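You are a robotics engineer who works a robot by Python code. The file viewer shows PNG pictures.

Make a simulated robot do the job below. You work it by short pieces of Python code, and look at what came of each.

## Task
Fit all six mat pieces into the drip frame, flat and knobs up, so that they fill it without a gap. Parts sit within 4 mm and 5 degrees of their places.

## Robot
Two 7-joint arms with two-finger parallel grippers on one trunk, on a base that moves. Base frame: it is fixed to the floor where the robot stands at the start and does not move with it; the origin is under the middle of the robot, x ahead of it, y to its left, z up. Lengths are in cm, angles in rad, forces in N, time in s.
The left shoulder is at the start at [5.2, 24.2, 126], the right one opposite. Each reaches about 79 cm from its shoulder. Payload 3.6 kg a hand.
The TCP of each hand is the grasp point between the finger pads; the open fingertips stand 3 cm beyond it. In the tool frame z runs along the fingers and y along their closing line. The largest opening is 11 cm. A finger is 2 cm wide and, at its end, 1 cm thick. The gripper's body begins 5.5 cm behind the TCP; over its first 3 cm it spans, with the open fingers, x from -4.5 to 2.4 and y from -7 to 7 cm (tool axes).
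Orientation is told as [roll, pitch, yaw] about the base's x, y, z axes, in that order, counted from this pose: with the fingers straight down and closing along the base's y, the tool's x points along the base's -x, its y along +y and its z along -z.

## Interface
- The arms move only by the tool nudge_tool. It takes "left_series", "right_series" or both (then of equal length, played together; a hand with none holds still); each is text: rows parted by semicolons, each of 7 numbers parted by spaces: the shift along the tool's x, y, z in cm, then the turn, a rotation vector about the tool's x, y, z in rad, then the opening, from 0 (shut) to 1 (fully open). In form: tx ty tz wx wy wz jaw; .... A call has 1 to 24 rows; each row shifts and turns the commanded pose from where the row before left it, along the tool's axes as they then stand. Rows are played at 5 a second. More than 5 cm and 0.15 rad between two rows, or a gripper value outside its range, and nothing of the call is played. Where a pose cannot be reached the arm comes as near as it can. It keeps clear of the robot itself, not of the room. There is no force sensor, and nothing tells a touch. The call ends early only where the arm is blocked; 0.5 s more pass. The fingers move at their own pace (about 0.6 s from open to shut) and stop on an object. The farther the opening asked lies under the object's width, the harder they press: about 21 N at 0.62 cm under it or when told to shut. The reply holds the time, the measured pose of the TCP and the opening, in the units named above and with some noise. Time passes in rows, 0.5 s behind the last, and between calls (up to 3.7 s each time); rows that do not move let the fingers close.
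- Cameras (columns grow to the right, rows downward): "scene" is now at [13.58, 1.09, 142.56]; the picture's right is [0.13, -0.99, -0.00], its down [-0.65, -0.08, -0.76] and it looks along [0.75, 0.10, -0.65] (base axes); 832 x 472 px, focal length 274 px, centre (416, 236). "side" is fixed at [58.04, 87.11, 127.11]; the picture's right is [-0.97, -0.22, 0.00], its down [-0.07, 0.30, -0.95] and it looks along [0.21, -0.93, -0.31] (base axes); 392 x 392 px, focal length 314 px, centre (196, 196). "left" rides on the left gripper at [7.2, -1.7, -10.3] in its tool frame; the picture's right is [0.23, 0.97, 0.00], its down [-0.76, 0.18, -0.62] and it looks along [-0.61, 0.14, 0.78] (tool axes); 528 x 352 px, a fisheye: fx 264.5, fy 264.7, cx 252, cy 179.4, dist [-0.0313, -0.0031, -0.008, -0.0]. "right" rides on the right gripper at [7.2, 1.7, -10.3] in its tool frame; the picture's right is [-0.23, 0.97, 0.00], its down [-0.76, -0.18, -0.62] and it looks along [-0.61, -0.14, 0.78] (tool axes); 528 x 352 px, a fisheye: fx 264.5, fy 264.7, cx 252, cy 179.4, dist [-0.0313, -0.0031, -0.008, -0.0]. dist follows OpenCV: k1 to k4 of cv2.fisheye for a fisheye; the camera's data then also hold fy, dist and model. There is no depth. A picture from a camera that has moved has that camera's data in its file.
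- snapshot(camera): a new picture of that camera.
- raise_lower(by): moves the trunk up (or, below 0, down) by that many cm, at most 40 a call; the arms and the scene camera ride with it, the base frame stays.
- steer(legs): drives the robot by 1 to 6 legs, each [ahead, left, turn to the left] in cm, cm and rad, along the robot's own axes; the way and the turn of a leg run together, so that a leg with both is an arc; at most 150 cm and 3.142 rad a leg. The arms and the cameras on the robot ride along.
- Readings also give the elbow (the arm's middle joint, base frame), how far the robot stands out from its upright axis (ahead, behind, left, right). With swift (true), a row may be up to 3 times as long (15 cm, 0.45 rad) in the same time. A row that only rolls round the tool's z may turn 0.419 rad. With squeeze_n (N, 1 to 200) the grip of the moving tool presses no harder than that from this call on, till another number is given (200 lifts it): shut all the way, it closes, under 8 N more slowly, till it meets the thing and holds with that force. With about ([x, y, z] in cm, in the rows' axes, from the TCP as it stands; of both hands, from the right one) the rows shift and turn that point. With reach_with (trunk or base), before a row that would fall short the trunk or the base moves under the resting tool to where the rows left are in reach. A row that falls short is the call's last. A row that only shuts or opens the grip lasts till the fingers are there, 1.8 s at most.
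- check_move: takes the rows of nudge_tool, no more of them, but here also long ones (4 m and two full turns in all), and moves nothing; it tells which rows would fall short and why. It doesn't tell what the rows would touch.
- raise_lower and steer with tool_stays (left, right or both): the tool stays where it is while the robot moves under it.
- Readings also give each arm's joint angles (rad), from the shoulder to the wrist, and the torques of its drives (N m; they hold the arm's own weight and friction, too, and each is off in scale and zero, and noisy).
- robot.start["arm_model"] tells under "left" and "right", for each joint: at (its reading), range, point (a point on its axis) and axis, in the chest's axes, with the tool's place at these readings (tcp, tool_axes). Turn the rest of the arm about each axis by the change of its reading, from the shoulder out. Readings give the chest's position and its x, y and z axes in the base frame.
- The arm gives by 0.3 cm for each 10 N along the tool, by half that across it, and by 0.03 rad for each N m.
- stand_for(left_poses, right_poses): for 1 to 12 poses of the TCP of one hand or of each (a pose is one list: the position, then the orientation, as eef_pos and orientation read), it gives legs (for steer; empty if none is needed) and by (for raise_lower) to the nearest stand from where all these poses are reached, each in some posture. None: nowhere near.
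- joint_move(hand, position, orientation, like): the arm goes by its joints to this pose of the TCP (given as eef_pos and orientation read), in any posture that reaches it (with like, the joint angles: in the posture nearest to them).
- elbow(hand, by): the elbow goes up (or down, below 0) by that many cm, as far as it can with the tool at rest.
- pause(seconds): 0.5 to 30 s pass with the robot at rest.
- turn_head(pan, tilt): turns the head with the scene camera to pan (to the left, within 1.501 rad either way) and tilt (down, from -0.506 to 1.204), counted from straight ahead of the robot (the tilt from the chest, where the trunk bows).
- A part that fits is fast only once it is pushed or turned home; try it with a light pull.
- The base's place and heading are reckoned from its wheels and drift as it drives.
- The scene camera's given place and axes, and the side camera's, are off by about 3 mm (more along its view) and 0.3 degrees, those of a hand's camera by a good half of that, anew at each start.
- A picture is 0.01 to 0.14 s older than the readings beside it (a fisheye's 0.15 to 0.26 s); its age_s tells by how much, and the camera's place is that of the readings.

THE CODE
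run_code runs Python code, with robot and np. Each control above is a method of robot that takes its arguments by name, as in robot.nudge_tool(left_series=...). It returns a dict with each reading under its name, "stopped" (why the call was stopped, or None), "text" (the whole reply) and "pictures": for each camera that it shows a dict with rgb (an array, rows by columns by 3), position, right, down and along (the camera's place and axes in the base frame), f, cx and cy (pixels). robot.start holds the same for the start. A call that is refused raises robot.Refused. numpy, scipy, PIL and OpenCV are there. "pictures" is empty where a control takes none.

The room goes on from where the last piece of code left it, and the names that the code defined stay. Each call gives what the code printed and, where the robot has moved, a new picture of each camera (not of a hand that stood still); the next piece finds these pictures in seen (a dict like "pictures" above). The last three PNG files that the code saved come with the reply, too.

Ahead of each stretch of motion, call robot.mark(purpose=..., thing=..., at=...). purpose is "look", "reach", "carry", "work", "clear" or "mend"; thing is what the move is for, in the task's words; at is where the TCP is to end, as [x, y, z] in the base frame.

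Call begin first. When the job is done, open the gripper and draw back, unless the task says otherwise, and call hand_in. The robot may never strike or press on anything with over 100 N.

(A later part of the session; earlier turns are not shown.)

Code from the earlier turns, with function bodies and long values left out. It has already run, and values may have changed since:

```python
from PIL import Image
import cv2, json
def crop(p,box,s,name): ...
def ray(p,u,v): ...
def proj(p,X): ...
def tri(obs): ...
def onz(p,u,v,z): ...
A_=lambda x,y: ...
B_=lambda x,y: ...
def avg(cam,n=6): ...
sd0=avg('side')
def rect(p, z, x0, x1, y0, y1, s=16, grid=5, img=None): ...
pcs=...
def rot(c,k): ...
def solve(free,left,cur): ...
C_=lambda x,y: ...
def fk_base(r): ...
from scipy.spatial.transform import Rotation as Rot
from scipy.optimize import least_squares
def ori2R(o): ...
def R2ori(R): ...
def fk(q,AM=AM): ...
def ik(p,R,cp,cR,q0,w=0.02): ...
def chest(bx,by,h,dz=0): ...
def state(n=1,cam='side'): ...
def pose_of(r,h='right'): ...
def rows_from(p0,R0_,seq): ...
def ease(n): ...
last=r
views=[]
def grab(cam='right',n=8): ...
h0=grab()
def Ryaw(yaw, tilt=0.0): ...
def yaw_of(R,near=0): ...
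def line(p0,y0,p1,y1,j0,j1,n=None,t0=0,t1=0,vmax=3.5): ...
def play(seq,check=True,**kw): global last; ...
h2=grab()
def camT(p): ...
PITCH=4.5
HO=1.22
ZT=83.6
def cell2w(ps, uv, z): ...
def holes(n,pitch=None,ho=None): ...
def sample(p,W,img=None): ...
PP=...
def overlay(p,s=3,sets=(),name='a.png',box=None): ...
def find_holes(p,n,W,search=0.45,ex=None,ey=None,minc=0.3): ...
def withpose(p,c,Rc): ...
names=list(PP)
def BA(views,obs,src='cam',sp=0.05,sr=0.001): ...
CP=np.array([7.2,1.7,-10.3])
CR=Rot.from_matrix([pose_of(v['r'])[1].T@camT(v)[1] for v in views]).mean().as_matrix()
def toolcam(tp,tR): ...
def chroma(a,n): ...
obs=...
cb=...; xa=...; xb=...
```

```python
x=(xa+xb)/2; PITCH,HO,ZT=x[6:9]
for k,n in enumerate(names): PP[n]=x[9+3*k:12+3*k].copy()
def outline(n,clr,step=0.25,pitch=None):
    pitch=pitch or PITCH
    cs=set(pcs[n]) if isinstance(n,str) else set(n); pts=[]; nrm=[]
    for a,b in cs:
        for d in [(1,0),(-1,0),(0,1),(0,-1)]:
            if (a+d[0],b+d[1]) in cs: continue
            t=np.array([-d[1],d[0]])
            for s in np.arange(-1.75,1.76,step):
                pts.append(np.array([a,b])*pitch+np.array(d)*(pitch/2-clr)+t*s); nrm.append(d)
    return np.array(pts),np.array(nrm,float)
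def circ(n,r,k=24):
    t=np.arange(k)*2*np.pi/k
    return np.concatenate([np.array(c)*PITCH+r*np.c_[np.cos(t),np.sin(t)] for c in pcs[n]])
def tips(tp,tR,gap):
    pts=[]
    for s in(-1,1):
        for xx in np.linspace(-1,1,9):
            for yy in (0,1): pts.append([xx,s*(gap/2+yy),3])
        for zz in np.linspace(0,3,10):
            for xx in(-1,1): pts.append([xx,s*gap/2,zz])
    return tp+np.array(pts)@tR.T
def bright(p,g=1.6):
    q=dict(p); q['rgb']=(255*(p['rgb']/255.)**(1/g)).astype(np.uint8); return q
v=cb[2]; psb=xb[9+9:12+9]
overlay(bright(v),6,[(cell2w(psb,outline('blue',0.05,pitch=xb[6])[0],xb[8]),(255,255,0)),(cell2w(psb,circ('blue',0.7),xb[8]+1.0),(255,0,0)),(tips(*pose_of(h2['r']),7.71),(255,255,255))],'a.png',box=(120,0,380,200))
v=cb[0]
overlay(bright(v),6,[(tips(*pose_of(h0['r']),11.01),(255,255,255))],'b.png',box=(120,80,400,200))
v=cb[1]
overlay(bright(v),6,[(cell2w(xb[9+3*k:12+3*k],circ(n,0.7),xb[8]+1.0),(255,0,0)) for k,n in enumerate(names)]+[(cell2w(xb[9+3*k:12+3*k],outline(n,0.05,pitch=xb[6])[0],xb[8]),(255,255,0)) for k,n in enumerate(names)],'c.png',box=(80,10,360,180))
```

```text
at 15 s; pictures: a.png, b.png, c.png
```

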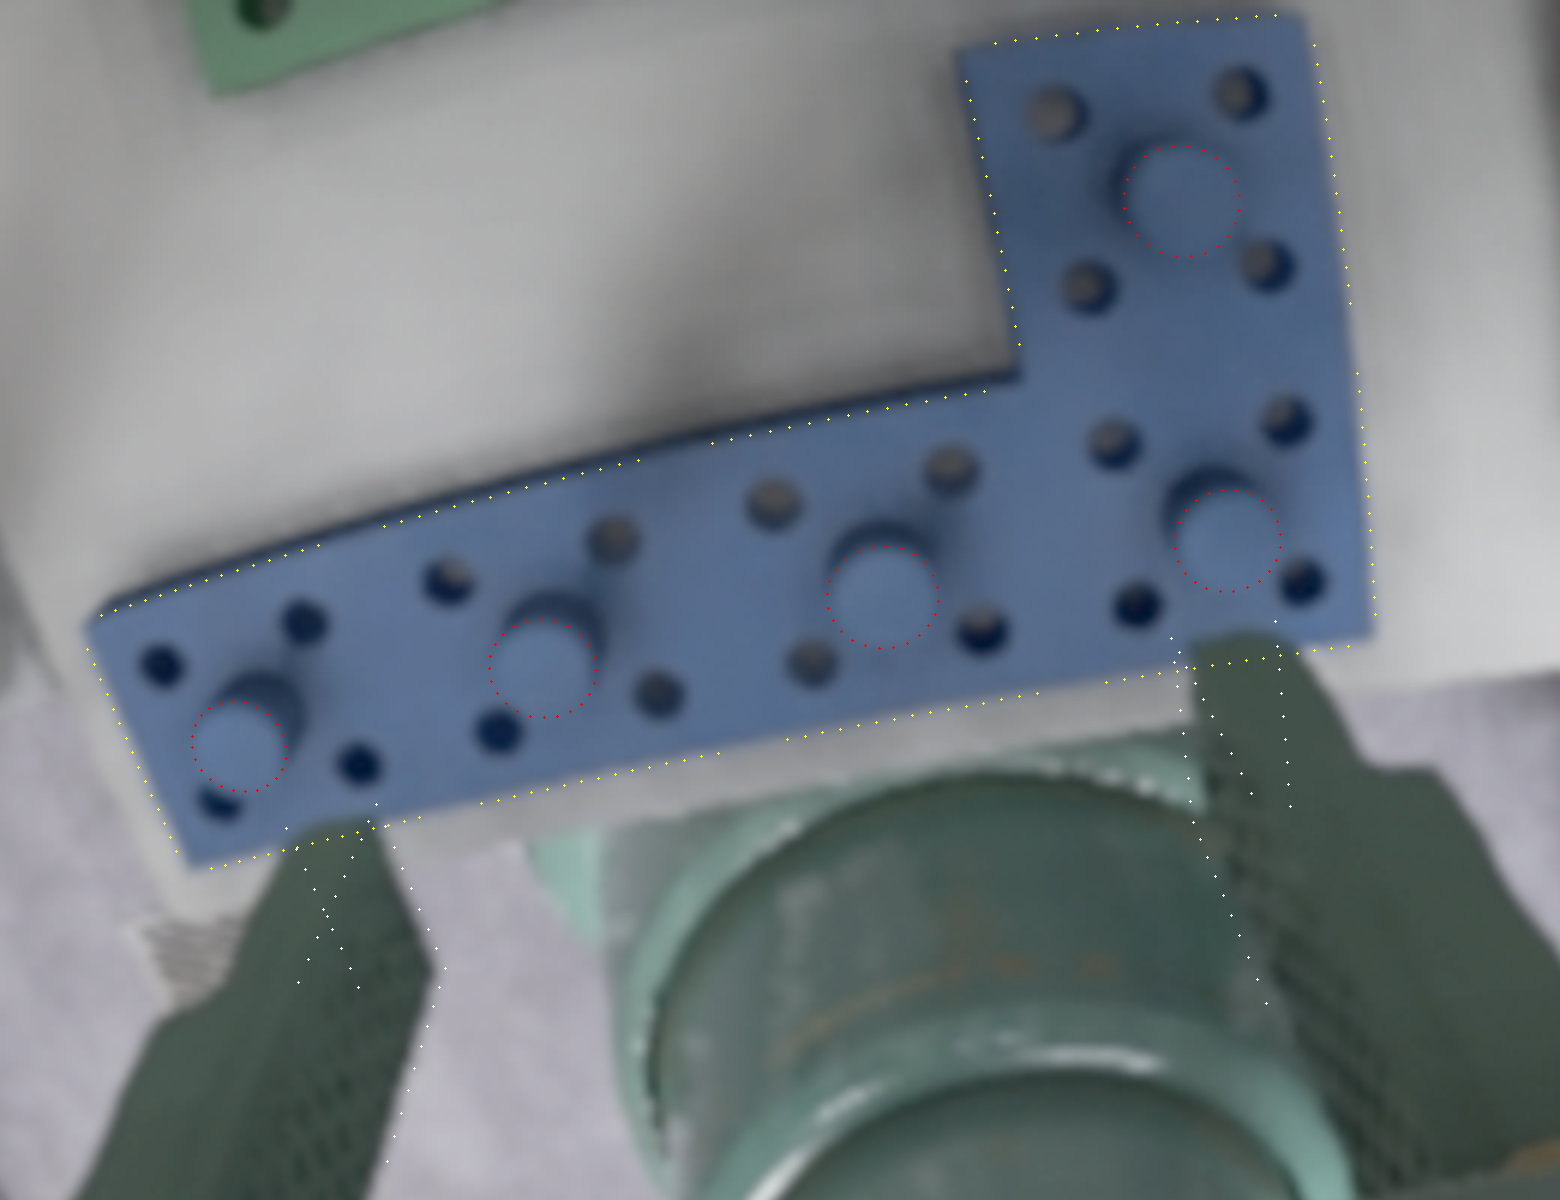

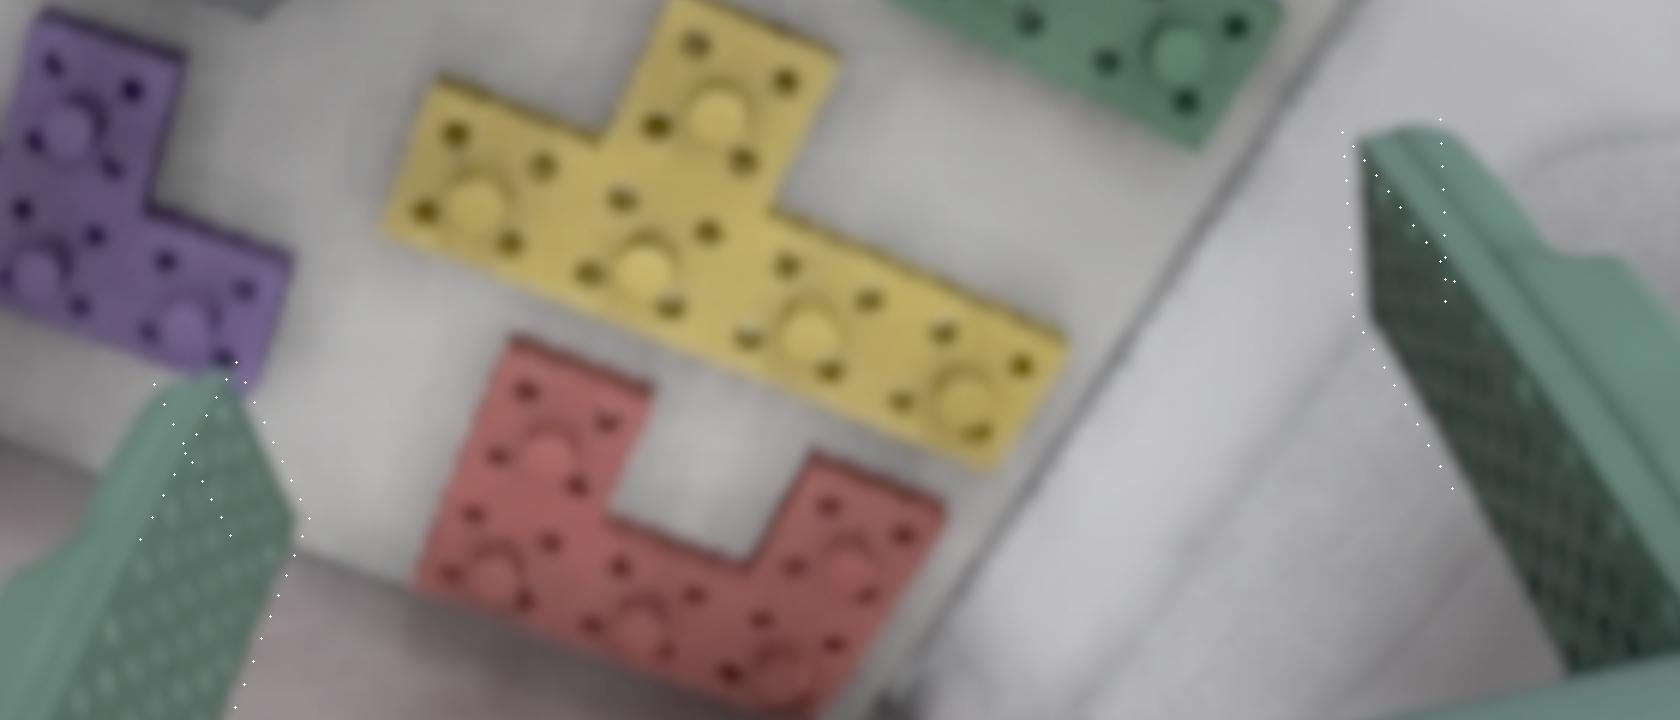

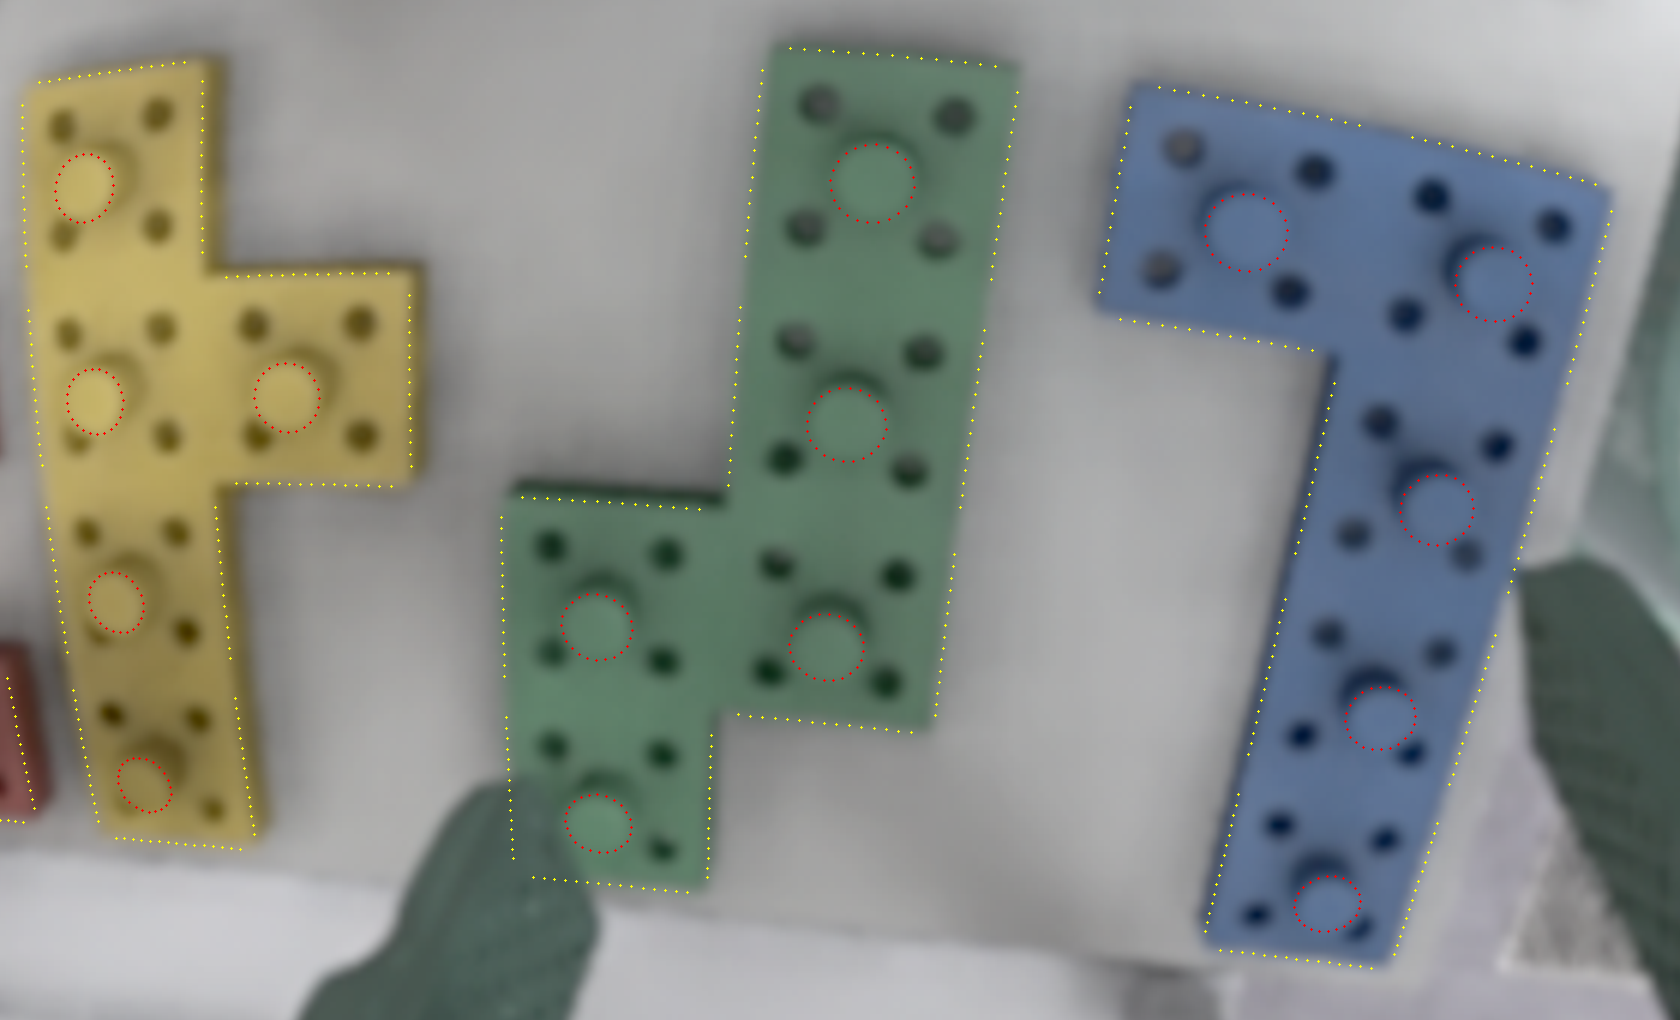

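```python
psb=PP['blue']; g=cell2w(psb,np.array([1.5,0])*PITCH,87.0); yw=psb[2]+np.pi
print(g,yw)
robot.mark(purpose='reach',thing='blue L mat piece',at=list(np.round(g,2)))
p,_=pose_of(last)
seq=[(np.r_[p[:2]+(g[:2]-p[:2])*min(1,1.6*s),p[2]+(g[2]-p[2])*s],Ryaw(3.01+(yw-3.01)*s),0.7-0.07*min(1,2*s)) for s in ease(5)]
play(seq)
h3=grab(); views.append(h3)
def add_obs(vi,ns,search=0.5,z=None):
    global obs
    obs=[o for o in obs if o[0]!=vi]
    for n in ns:
        o=find_holes(views[vi],n,cell2w(PP[n],holes(n),z or ZT),search=search,minc=0.15)
        g=[(vi,n,i,uv) for i,uv,con,uni in o if uni<0.9*con+0.05]; obs+=g; print(vi,n,len(o),len(g),end=' | ')
    print()
add_obs(3,['blue'])
xa,ca=BA(views,obs,'cam'); xb,cb=BA(views,obs,'tool')
tp,tR=pose_of(last); print(np.round(tR.T@(h3['position']-tp),3), last['right_joint torques'])
overlay(bright(cb[3]),5,[(cell2w(xb[18:21],circ('blue',0.7),xb[8]+1.0),(255,0,0)),(tips(tp,tR,last['right_finger_gap']),(255,255,255))],'a.png',box=(90,0,420,220))
```

```text
[80.94586904 13.69355935 87.        ] 3.0002132526766796
t 16.3 pos [81.08 13.74 87.34] err [0.13 0.05 0.34] [ 0.008  0.002 -0.001] gap 6.87 q [0.942, 0.911, -1.58, 2.293, 1.382, -1.723, -0.51] stopped None chest [50.47, 18.05, 126.19]
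3 blue 3 0 | 
cam cost 48.8 rms px 0.151 ext [0.034 0.154 0.113] [ 0.0004 -0.0024  0.0008] pitch,ho,z [ 4.436  1.159 83.733] sd [0.05  0.115 0.138 0.002 0.002 0.002 0.022 0.006 0.217]
[[113.541  15.544  -0.141]
 [103.018  17.28   -0.142]
 [ 92.465  18.78   -0.14 ]
 [ 81.919  20.273  -0.142]
 [106.546  -2.93   -0.137]
 [107.248 -19.484  -0.115]]
[[-0.0104  0.0511 -0.0383  0.0006  0.0004 -0.0001]
 [ 0.0747 -0.0478  0.0493 -0.0004 -0.001  -0.0002]
 [-0.0643 -0.0033 -0.0111  0.      0.0006  0.0001]
 [ 0.      0.      0.      0.      0.      0.    ]]
tool cost 46.1 rms px 0.152 ext [0.031 0.066 0.05 ] [-0.0002 -0.0011 -0.0003] pitch,ho,z [ 4.469  1.168 83.424] sd [0.05  0.115 0.138 0.002 0.002 0.002 0.022 0.006 0.216]
[[113.709  15.636  -0.14 ]
 [103.114  17.368  -0.14 ]
 [ 92.487  18.86   -0.138]
 [ 81.855  20.339  -0.14 ]
 [106.693  -2.975  -0.135]
 [107.427 -19.653  -0.114]]
[[-0.0257 -0.0116  0.0102 -0.0001  0.0002  0.0007]
 [ 0.0267  0.0461  0.0212  0.0002 -0.0002 -0.0011]
 [-0.001  -0.0345 -0.0314 -0.0001  0.0001  0.0004]
 [ 0.      0.      0.      0.      0.      0.    ]]
[  6.977   1.87  -10.506] [6.4, 2.88, 3.63, 1.4, 0.08, 0.34, 0.07]
at 16 s; pictures: scene, right, side, a.png
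```

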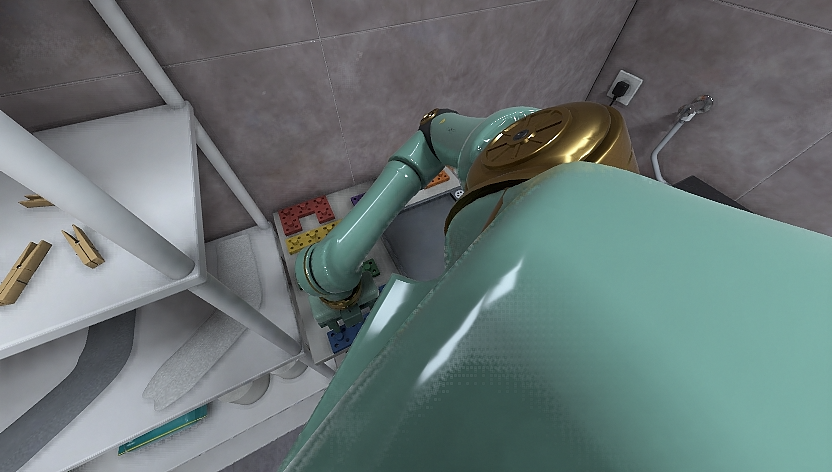

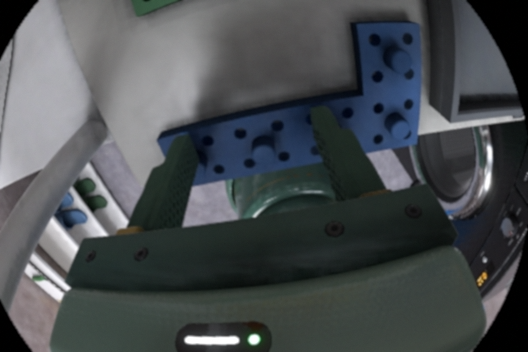

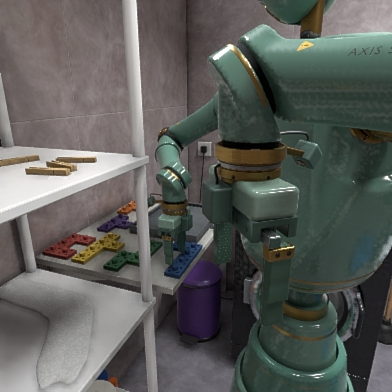

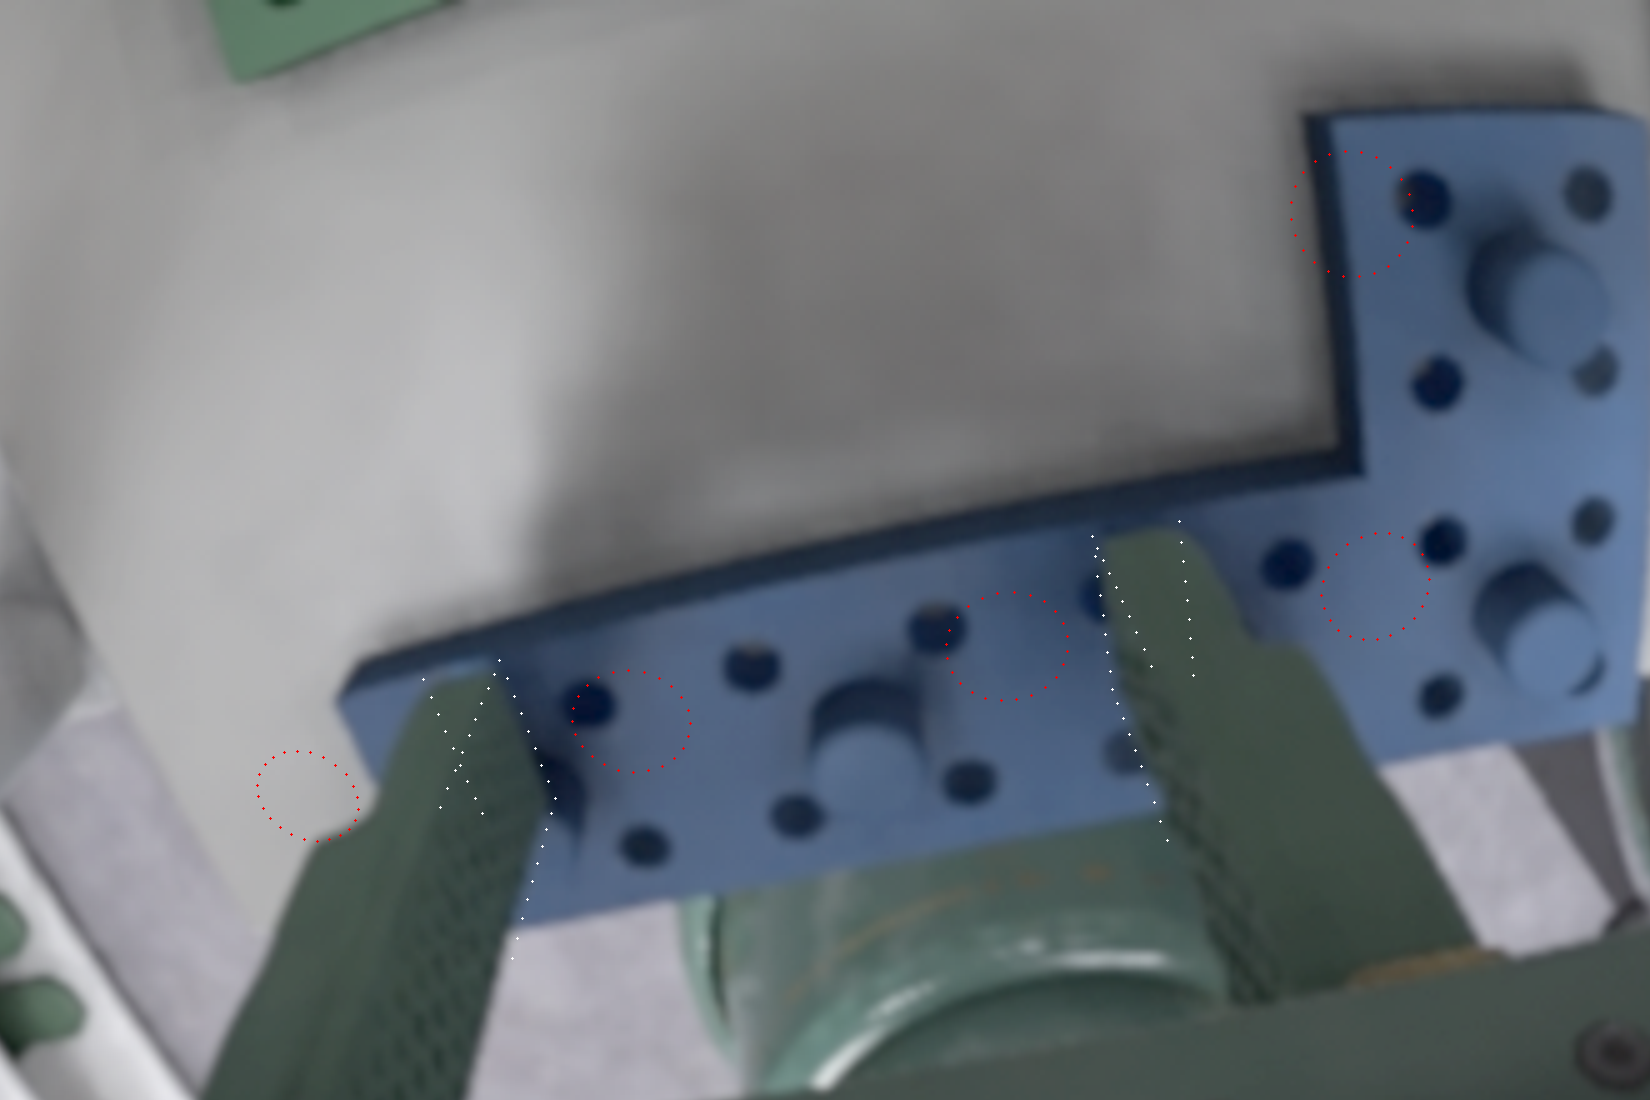

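```python
sd1=avg('side',6)
a=np.array(Image.fromarray(sd0['rgb']).crop((25,185,245,305)).resize((1320,720),Image.BICUBIC)); b=np.array(Image.fromarray(sd1['rgb']).crop((25,185,245,305)).resize((1320,720),Image.BICUBIC))
Image.fromarray(np.vstack([a,b])).save('a.png')
Image.fromarray(np.vstack([rect(bright(cb[2]),83.5,72,94,-12,28,s=30),rect(bright(cb[3]),83.5,72,94,-12,28,s=30)])).save('b.png')
print(last['text'])
```

```text
time_s: 16.3
left_eef_pos: [60.22, 56.01, 109.07]
left_orientation: [-0.001, -0.001, 0.53]
left_finger_gap: 11.01
left_joint angles: [1.714, 1.278, -1.545, 2.443, 2.286, -1.967, 1.812]
left_joint torques: [4.66, 0.63, 7.3, -0.6, -0.02, 0.08, -0.15]
left_elbow: [35.3, 70.92, 126.63]
right_eef_pos: [81.08, 13.74, 87.34]
right_orientation: [-0.008, -0.003, 2.999]
right_finger_gap: 6.87
right_joint angles: [0.942, 0.911, -1.58, 2.293, 1.382, -1.723, -0.51]
right_joint torques: [6.4, 2.88, 3.63, 1.4, 0.08, 0.34, 0.07]
right_elbow: [89.78, -13.62, 111.71]
right joints allow a turn about the tool's z of: [3.491, -2.443]
trunk travel left (down, up): [-37.5, 38.8]
robot x, y, heading: [47.6, 16.32, 0.525]
stands out: [36.3, 28.2, 59.4, 53.3]
chest position: [50.47, 18.05, 126.19]
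chest axes: [[0.86, 0.5027, -0.0879], [-0.5047, 0.8633, 0.0], [0.0759, 0.0444, 0.9961]]
head pan, tilt: [-1.148, 0.948]
at 16 s; pictures: a.png, b.png
```

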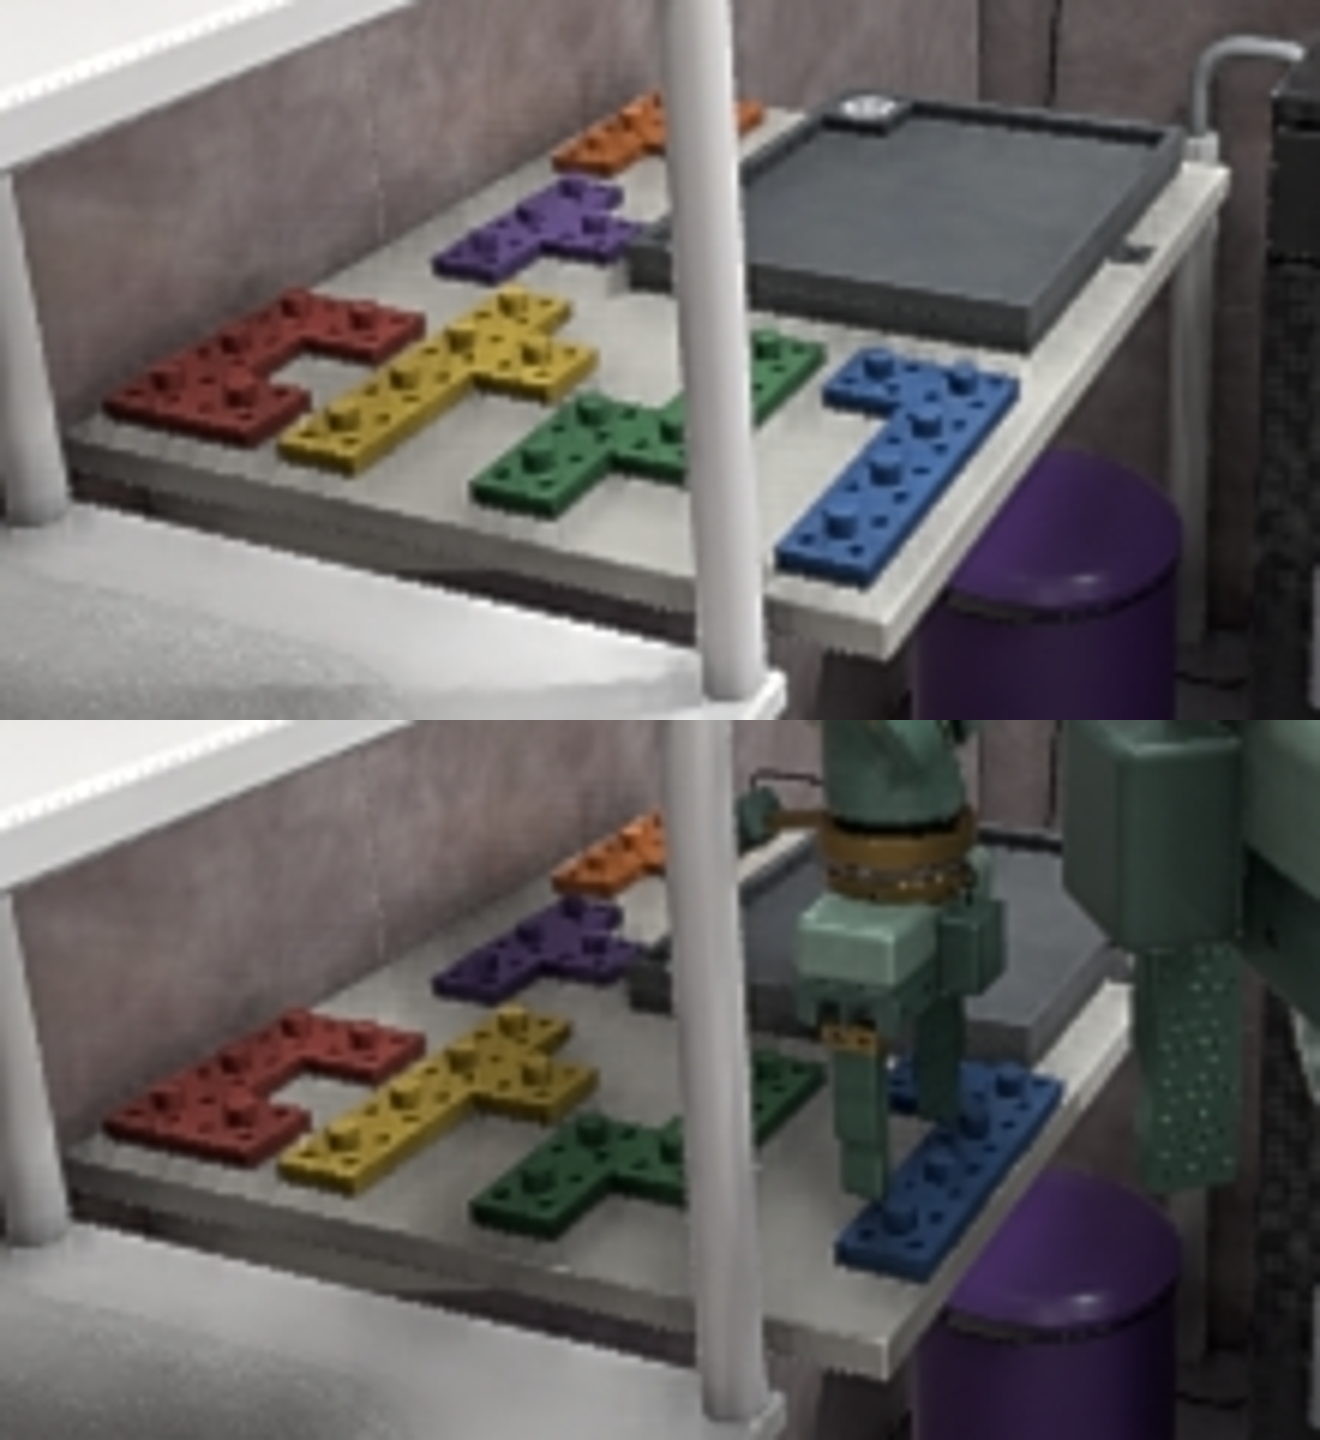

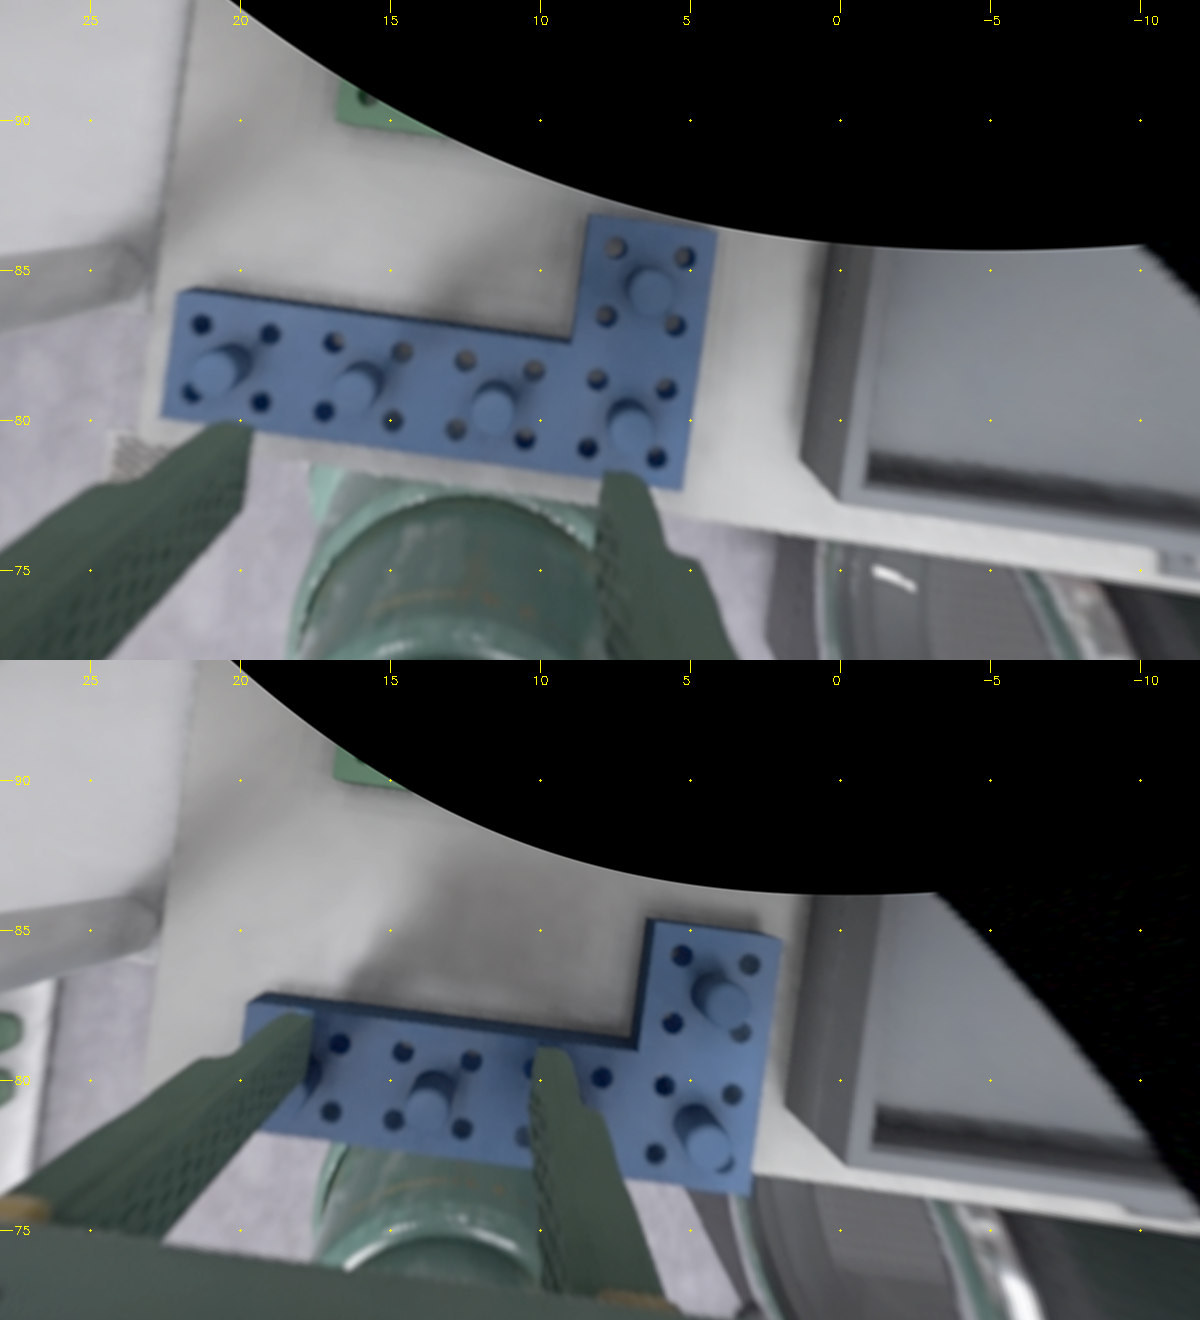

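```python
INST={n:dict(n=n,ps=xb[9+3*k:12+3*k].copy(),lvl=0) for k,n in enumerate(names)}
PITCH,HO,ZT=xb[6:9]; EXT=xb[:6].copy(); ZF=84.8
INST['blue2']=dict(n='blue',ps=INST['blue']['ps']+[-1.5,-2.3,0],lvl=0)
def cam_of(v,ext=None,d=None):
    ext=EXT if ext is None else ext
    d=v.get('d',np.zeros(6)) if d is None else d
    c,Rc=toolcam(*pose_of(v['r']))
    return withpose(v,c+Rc@ext[:3]+d[:3],Rot.from_rotvec(d[3:]).as_matrix()@Rc@Rot.from_rotvec(ext[3:]).as_matrix())
def zof(I): return ZF if I['lvl'] else ZT
def add_obs(vi,keys,search=0.5,quiet=False):
    global obs
    obs=[o for o in obs if not(o[0]==vi and o[1] in keys)]
    for k in keys:
        I=INST[k]; n=I['n']
        o=find_holes(cam_of(views[vi]),n,cell2w(I['ps'],holes(n),zof(I)),search=search,minc=0.15)
        g=[(vi,k,i,uv) for i,uv,con,uni in o if uni<0.9*con+0.05]; obs+=g
        if not quiet: print(vi,k,len(o),len(g),end=' | ')
    if not quiet: print()
add_obs(3,['blue2'])
def BA2(sp=0.04,sr=0.001,verbose=True):
    global PITCH,HO,ZT,ZF,EXT
    keys=[k for k in INST if sum(o[1]==k for o in obs)>=2]; vis=sorted({o[0] for o in obs}); nk=len(keys)
    grp={}
    for vi,k,i,uv in obs:
        if k in keys: grp.setdefault((vi,k),[]).append((i,uv))
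    grp={a:(np.array([i for i,_ in b]),np.array([u for _,u in b])) for a,b in grp.items()}
    def res(x):
        cs={vi:cam_of(views[vi],x[:6],x[10+3*nk+6*j:][:6]) for j,vi in enumerate(vis)}
        Wn={k:cell2w(x[10+3*j:13+3*j],holes(INST[k]['n'],x[6],x[7]),x[8+INST[k]['lvl']]) for j,k in enumerate(keys)}
        return {a:(proj(cs[a[0]],Wn[a[1]][b[0]])-b[1]) for a,b in grp.items()}
    def f(x):
        e=np.concatenate([r.ravel() for r in res(x).values()])/0.25
        e=e/np.sqrt(np.sqrt(1+e*e/2)); pv=x[10+3*nk:].reshape(-1,6)
        return np.r_[e,x[:3]/0.17,x[3:6]/0.003,(x[8]-83.36)/0.12,(x[9]-ZF)/2,(pv[:,:3]/sp).ravel(),(pv[:,3:]/sr).ravel()]
    x0=np.r_[EXT,PITCH,HO,ZT,ZF,np.ravel([INST[k]['ps'] for k in keys]),np.ravel([views[vi].get('d',np.zeros(6)) for vi in vis])]
    s=least_squares(f,x0,x_scale='jac',max_nfev=25); x=s.x
    EXT=x[:6].copy(); PITCH,HO,ZT,ZF=x[6:10]
    for j,k in enumerate(keys): INST[k]['ps']=x[10+3*j:13+3*j].copy()
    for j,vi in enumerate(vis): views[vi]['d']=x[10+3*nk+6*j:][:6].copy()
    if verbose:
        print('ext',np.round(EXT,4),'pitch,ho,zt,zf',np.round(x[6:10],3))
        print({k:np.round(INST[k]['ps'],3).tolist() for k in keys})
        rs=res(x)
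        for vi in vis[-3:]: print(vi,np.round(views[vi]['d'],3),{a[1]:round(float(np.median(np.linalg.norm(r,axis=1))),2) for a,r in rs.items() if a[0]==vi})
BA2()
```

```text
3 blue2 18 14 | 
ext [ 1.420e-02  1.058e-01 -3.900e-03 -1.000e-04 -1.000e-03 -0.000e+00] pitch,ho,zt,zf [ 4.491  1.175 83.327 84.8  ]
{'red': [113.844, 15.675, -0.14], 'yellow': [103.197, 17.419, -0.14], 'green': [92.517, 18.919, -0.138], 'blue': [81.831, 20.409, -0.141], 'purple': [106.791, -3.022, -0.136], 'orange': [107.525, -19.779, -0.114], 'blue2': [80.065, 18.089, -0.131]}
1 [ 0.02   0.03   0.005  0.    -0.    -0.001] {'red': 0.08, 'yellow': 0.11, 'green': 0.2, 'blue': 0.14, 'purple': 0.34}
2 [-0.002 -0.023 -0.069 -0.    -0.     0.   ] {'blue': 0.23}
3 [ 0.     0.     0.045 -0.     0.    -0.   ] {'blue2': 0.26}
at 16 s; pictures: none, as the robot has not moved
```

```python
psb=INST['blue2']['ps']; g=cell2w(psb,np.array([1.5,0])*PITCH,86.8); yw=psb[2]+np.pi
robot.mark(purpose='mend',thing='blue L mat piece',at=list(np.round(g,2)))
p,_=pose_of(last); R=Ryaw(yw)
def mix(s,z): return np.r_[p[:2]+(g[:2]-p[:2])*s,z]
seq=[(mix(0,88.3),R,.63),(mix(.15,88.9),R,.63),(mix(.6,89.0),R,.63),(mix(.95,88.7),R,.63),(mix(1,88.0),R,.63),(mix(1,87.2),R,.63),(g,R,.63)]
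play(seq)
h=grab(); views.append(h); add_obs(len(views)-1,['blue2']); BA2()
tp,tR=pose_of(last); print(last['right_joint torques'], cell2w(INST['blue2']['ps'],np.array([1.5,0])*PITCH,ZT+3))
overlay(bright(cam_of(h)),5,[(cell2w(INST['blue2']['ps'],circ('blue',0.72),ZT+1.0),(255,0,0)),(tips(tp,tR,last['right_finger_gap']),(255,255,255))],'a.png',box=(90,0,420,220))
```

```text
t 18.0 pos [78.94 11.57 86.48] err [-0.25  0.16 -0.32] [-0.005  0.001  0.001] gap 6.96 q [0.888, 0.949, -1.62, 2.353, 1.299, -1.724, -0.482] stopped None chest [50.44, 17.98, 126.24]
4 blue2 19 13 | 
ext [ 0.018   0.1174 -0.0089  0.0003 -0.0019  0.001 ] pitch,ho,zt,zf [ 4.494  1.175 83.312 84.8  ]
{'red': [113.87, 15.644, -0.142], 'yellow': [103.22, 17.403, -0.141], 'green': [92.535, 18.919, -0.139], 'blue': [81.844, 20.424, -0.142], 'purple': [106.79, -3.056, -0.137], 'orange': [107.504, -19.829, -0.115], 'blue2': [80.021, 18.193, -0.134]}
2 [-0.    -0.021 -0.077 -0.    -0.     0.   ] {'blue': 0.22}
3 [-0.05   0.074  0.036  0.     0.001 -0.001] {'blue2': 0.31}
4 [ 0.05  -0.074  0.023 -0.    -0.     0.001] {'blue2': 0.39}
[7.6, 3.19, 4.67, 3.38, 0.09, 0.16, 0.14] [79.12083188 11.51205434 86.31187838]
at 18 s; pictures: scene, right, side, a.png
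```

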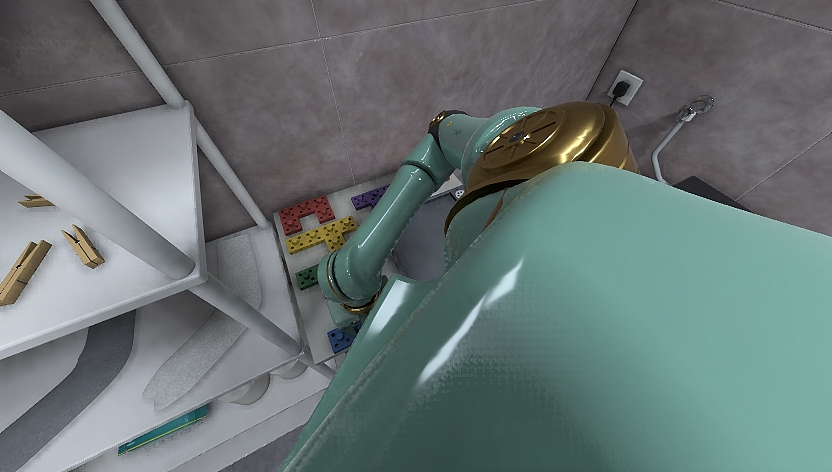

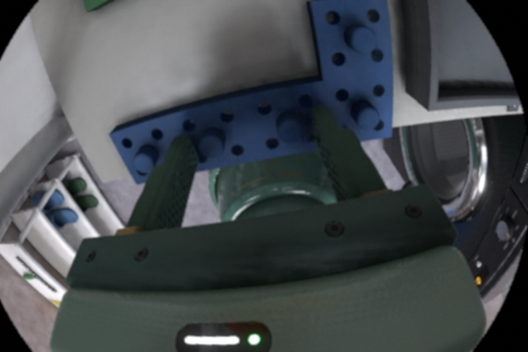

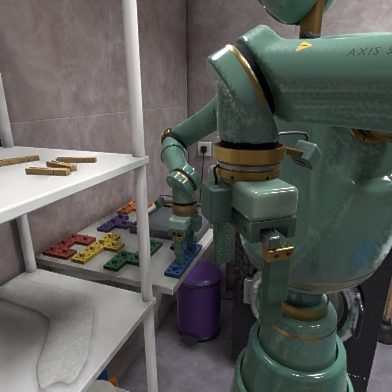

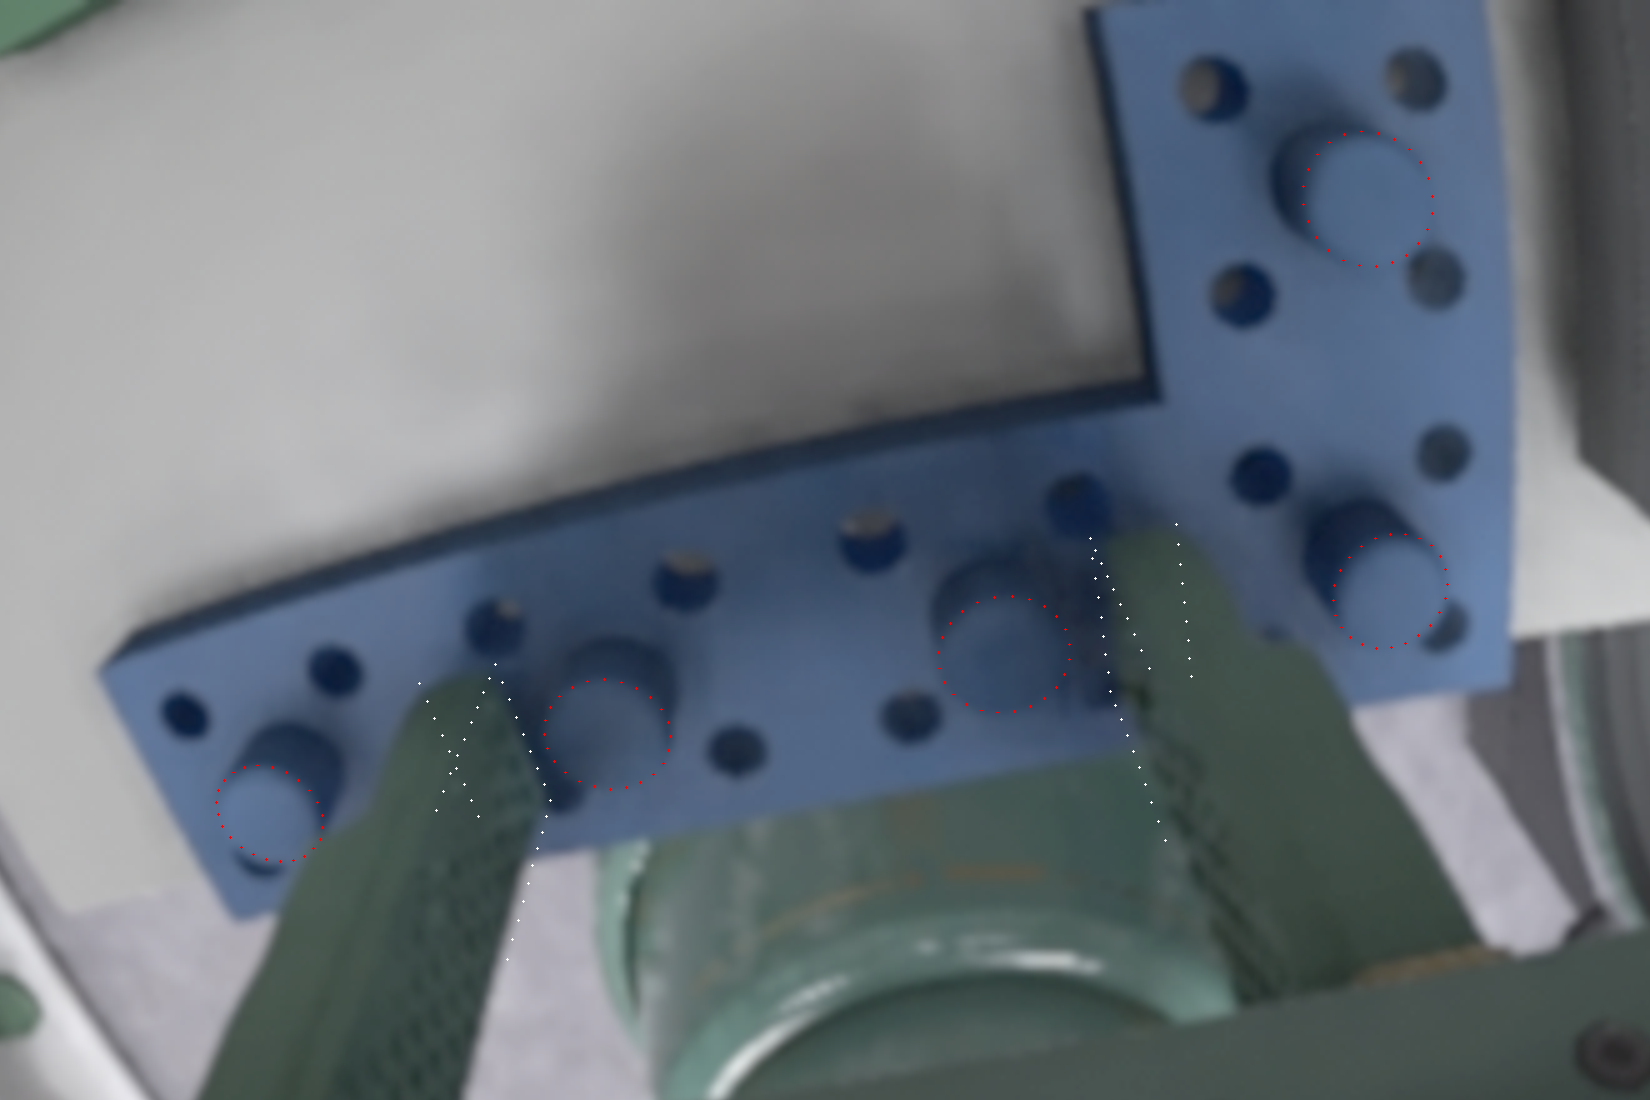

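```python
FR=dict(ps=np.array([79.55,-3.0,-0.14]),zr=84.95,c=0.05,w=0.8)
def rectpts(off,step=0.4):
    u0,u1,v0,v1=-PITCH/2-off,5.5*PITCH+off,-PITCH/2-off,4.5*PITCH+off
    us=np.arange(u0,u1,step); vs=np.arange(v0,v1,step)
    return np.concatenate([np.c_[us,0*us+v0],np.c_[us,0*us+v1],np.c_[0*vs+u0,vs],np.c_[0*vs+u1,vs]])
def frect(p,z,u0,u1,v0,v1,s=30,ps=None,lines=True,g=1.5):
    ps=FR['ps'] if ps is None else ps
    us=u0+(np.arange(int((u1-u0)*s))+.5)/s; vs=v1-(np.arange(int((v1-v0)*s))+.5)/s
    U,V=np.meshgrid(us,vs); im=sample(p,cell2w(ps,np.stack([U,V],-1),z))
    im=(255*(np.clip(im,0,255)/255.)**(1/g)).astype(np.uint8)
    if lines:
        for off,col in((FR['c'],(255,255,0)),(FR['c']+FR['w'],(255,0,0))):
            for u,v in rectpts(off):
                a,b=int((u-u0)*s),int((v1-v)*s)
                if 0<=a<im.shape[1]-1 and 0<=b<im.shape[0]-1: im[b:b+2,a:a+2]=col
    return im
Image.fromarray(frect(cam_of(views[0]),FR['zr'],-6,28,8,24,s=40)).save('a.png')
Image.fromarray(np.vstack([frect(cam_of(views[i]),FR['zr'],-6,22,-5,7,s=40) for i in(2,4)])).save('b.png')
```

```text
at 18 s; pictures: a.png, b.png
```

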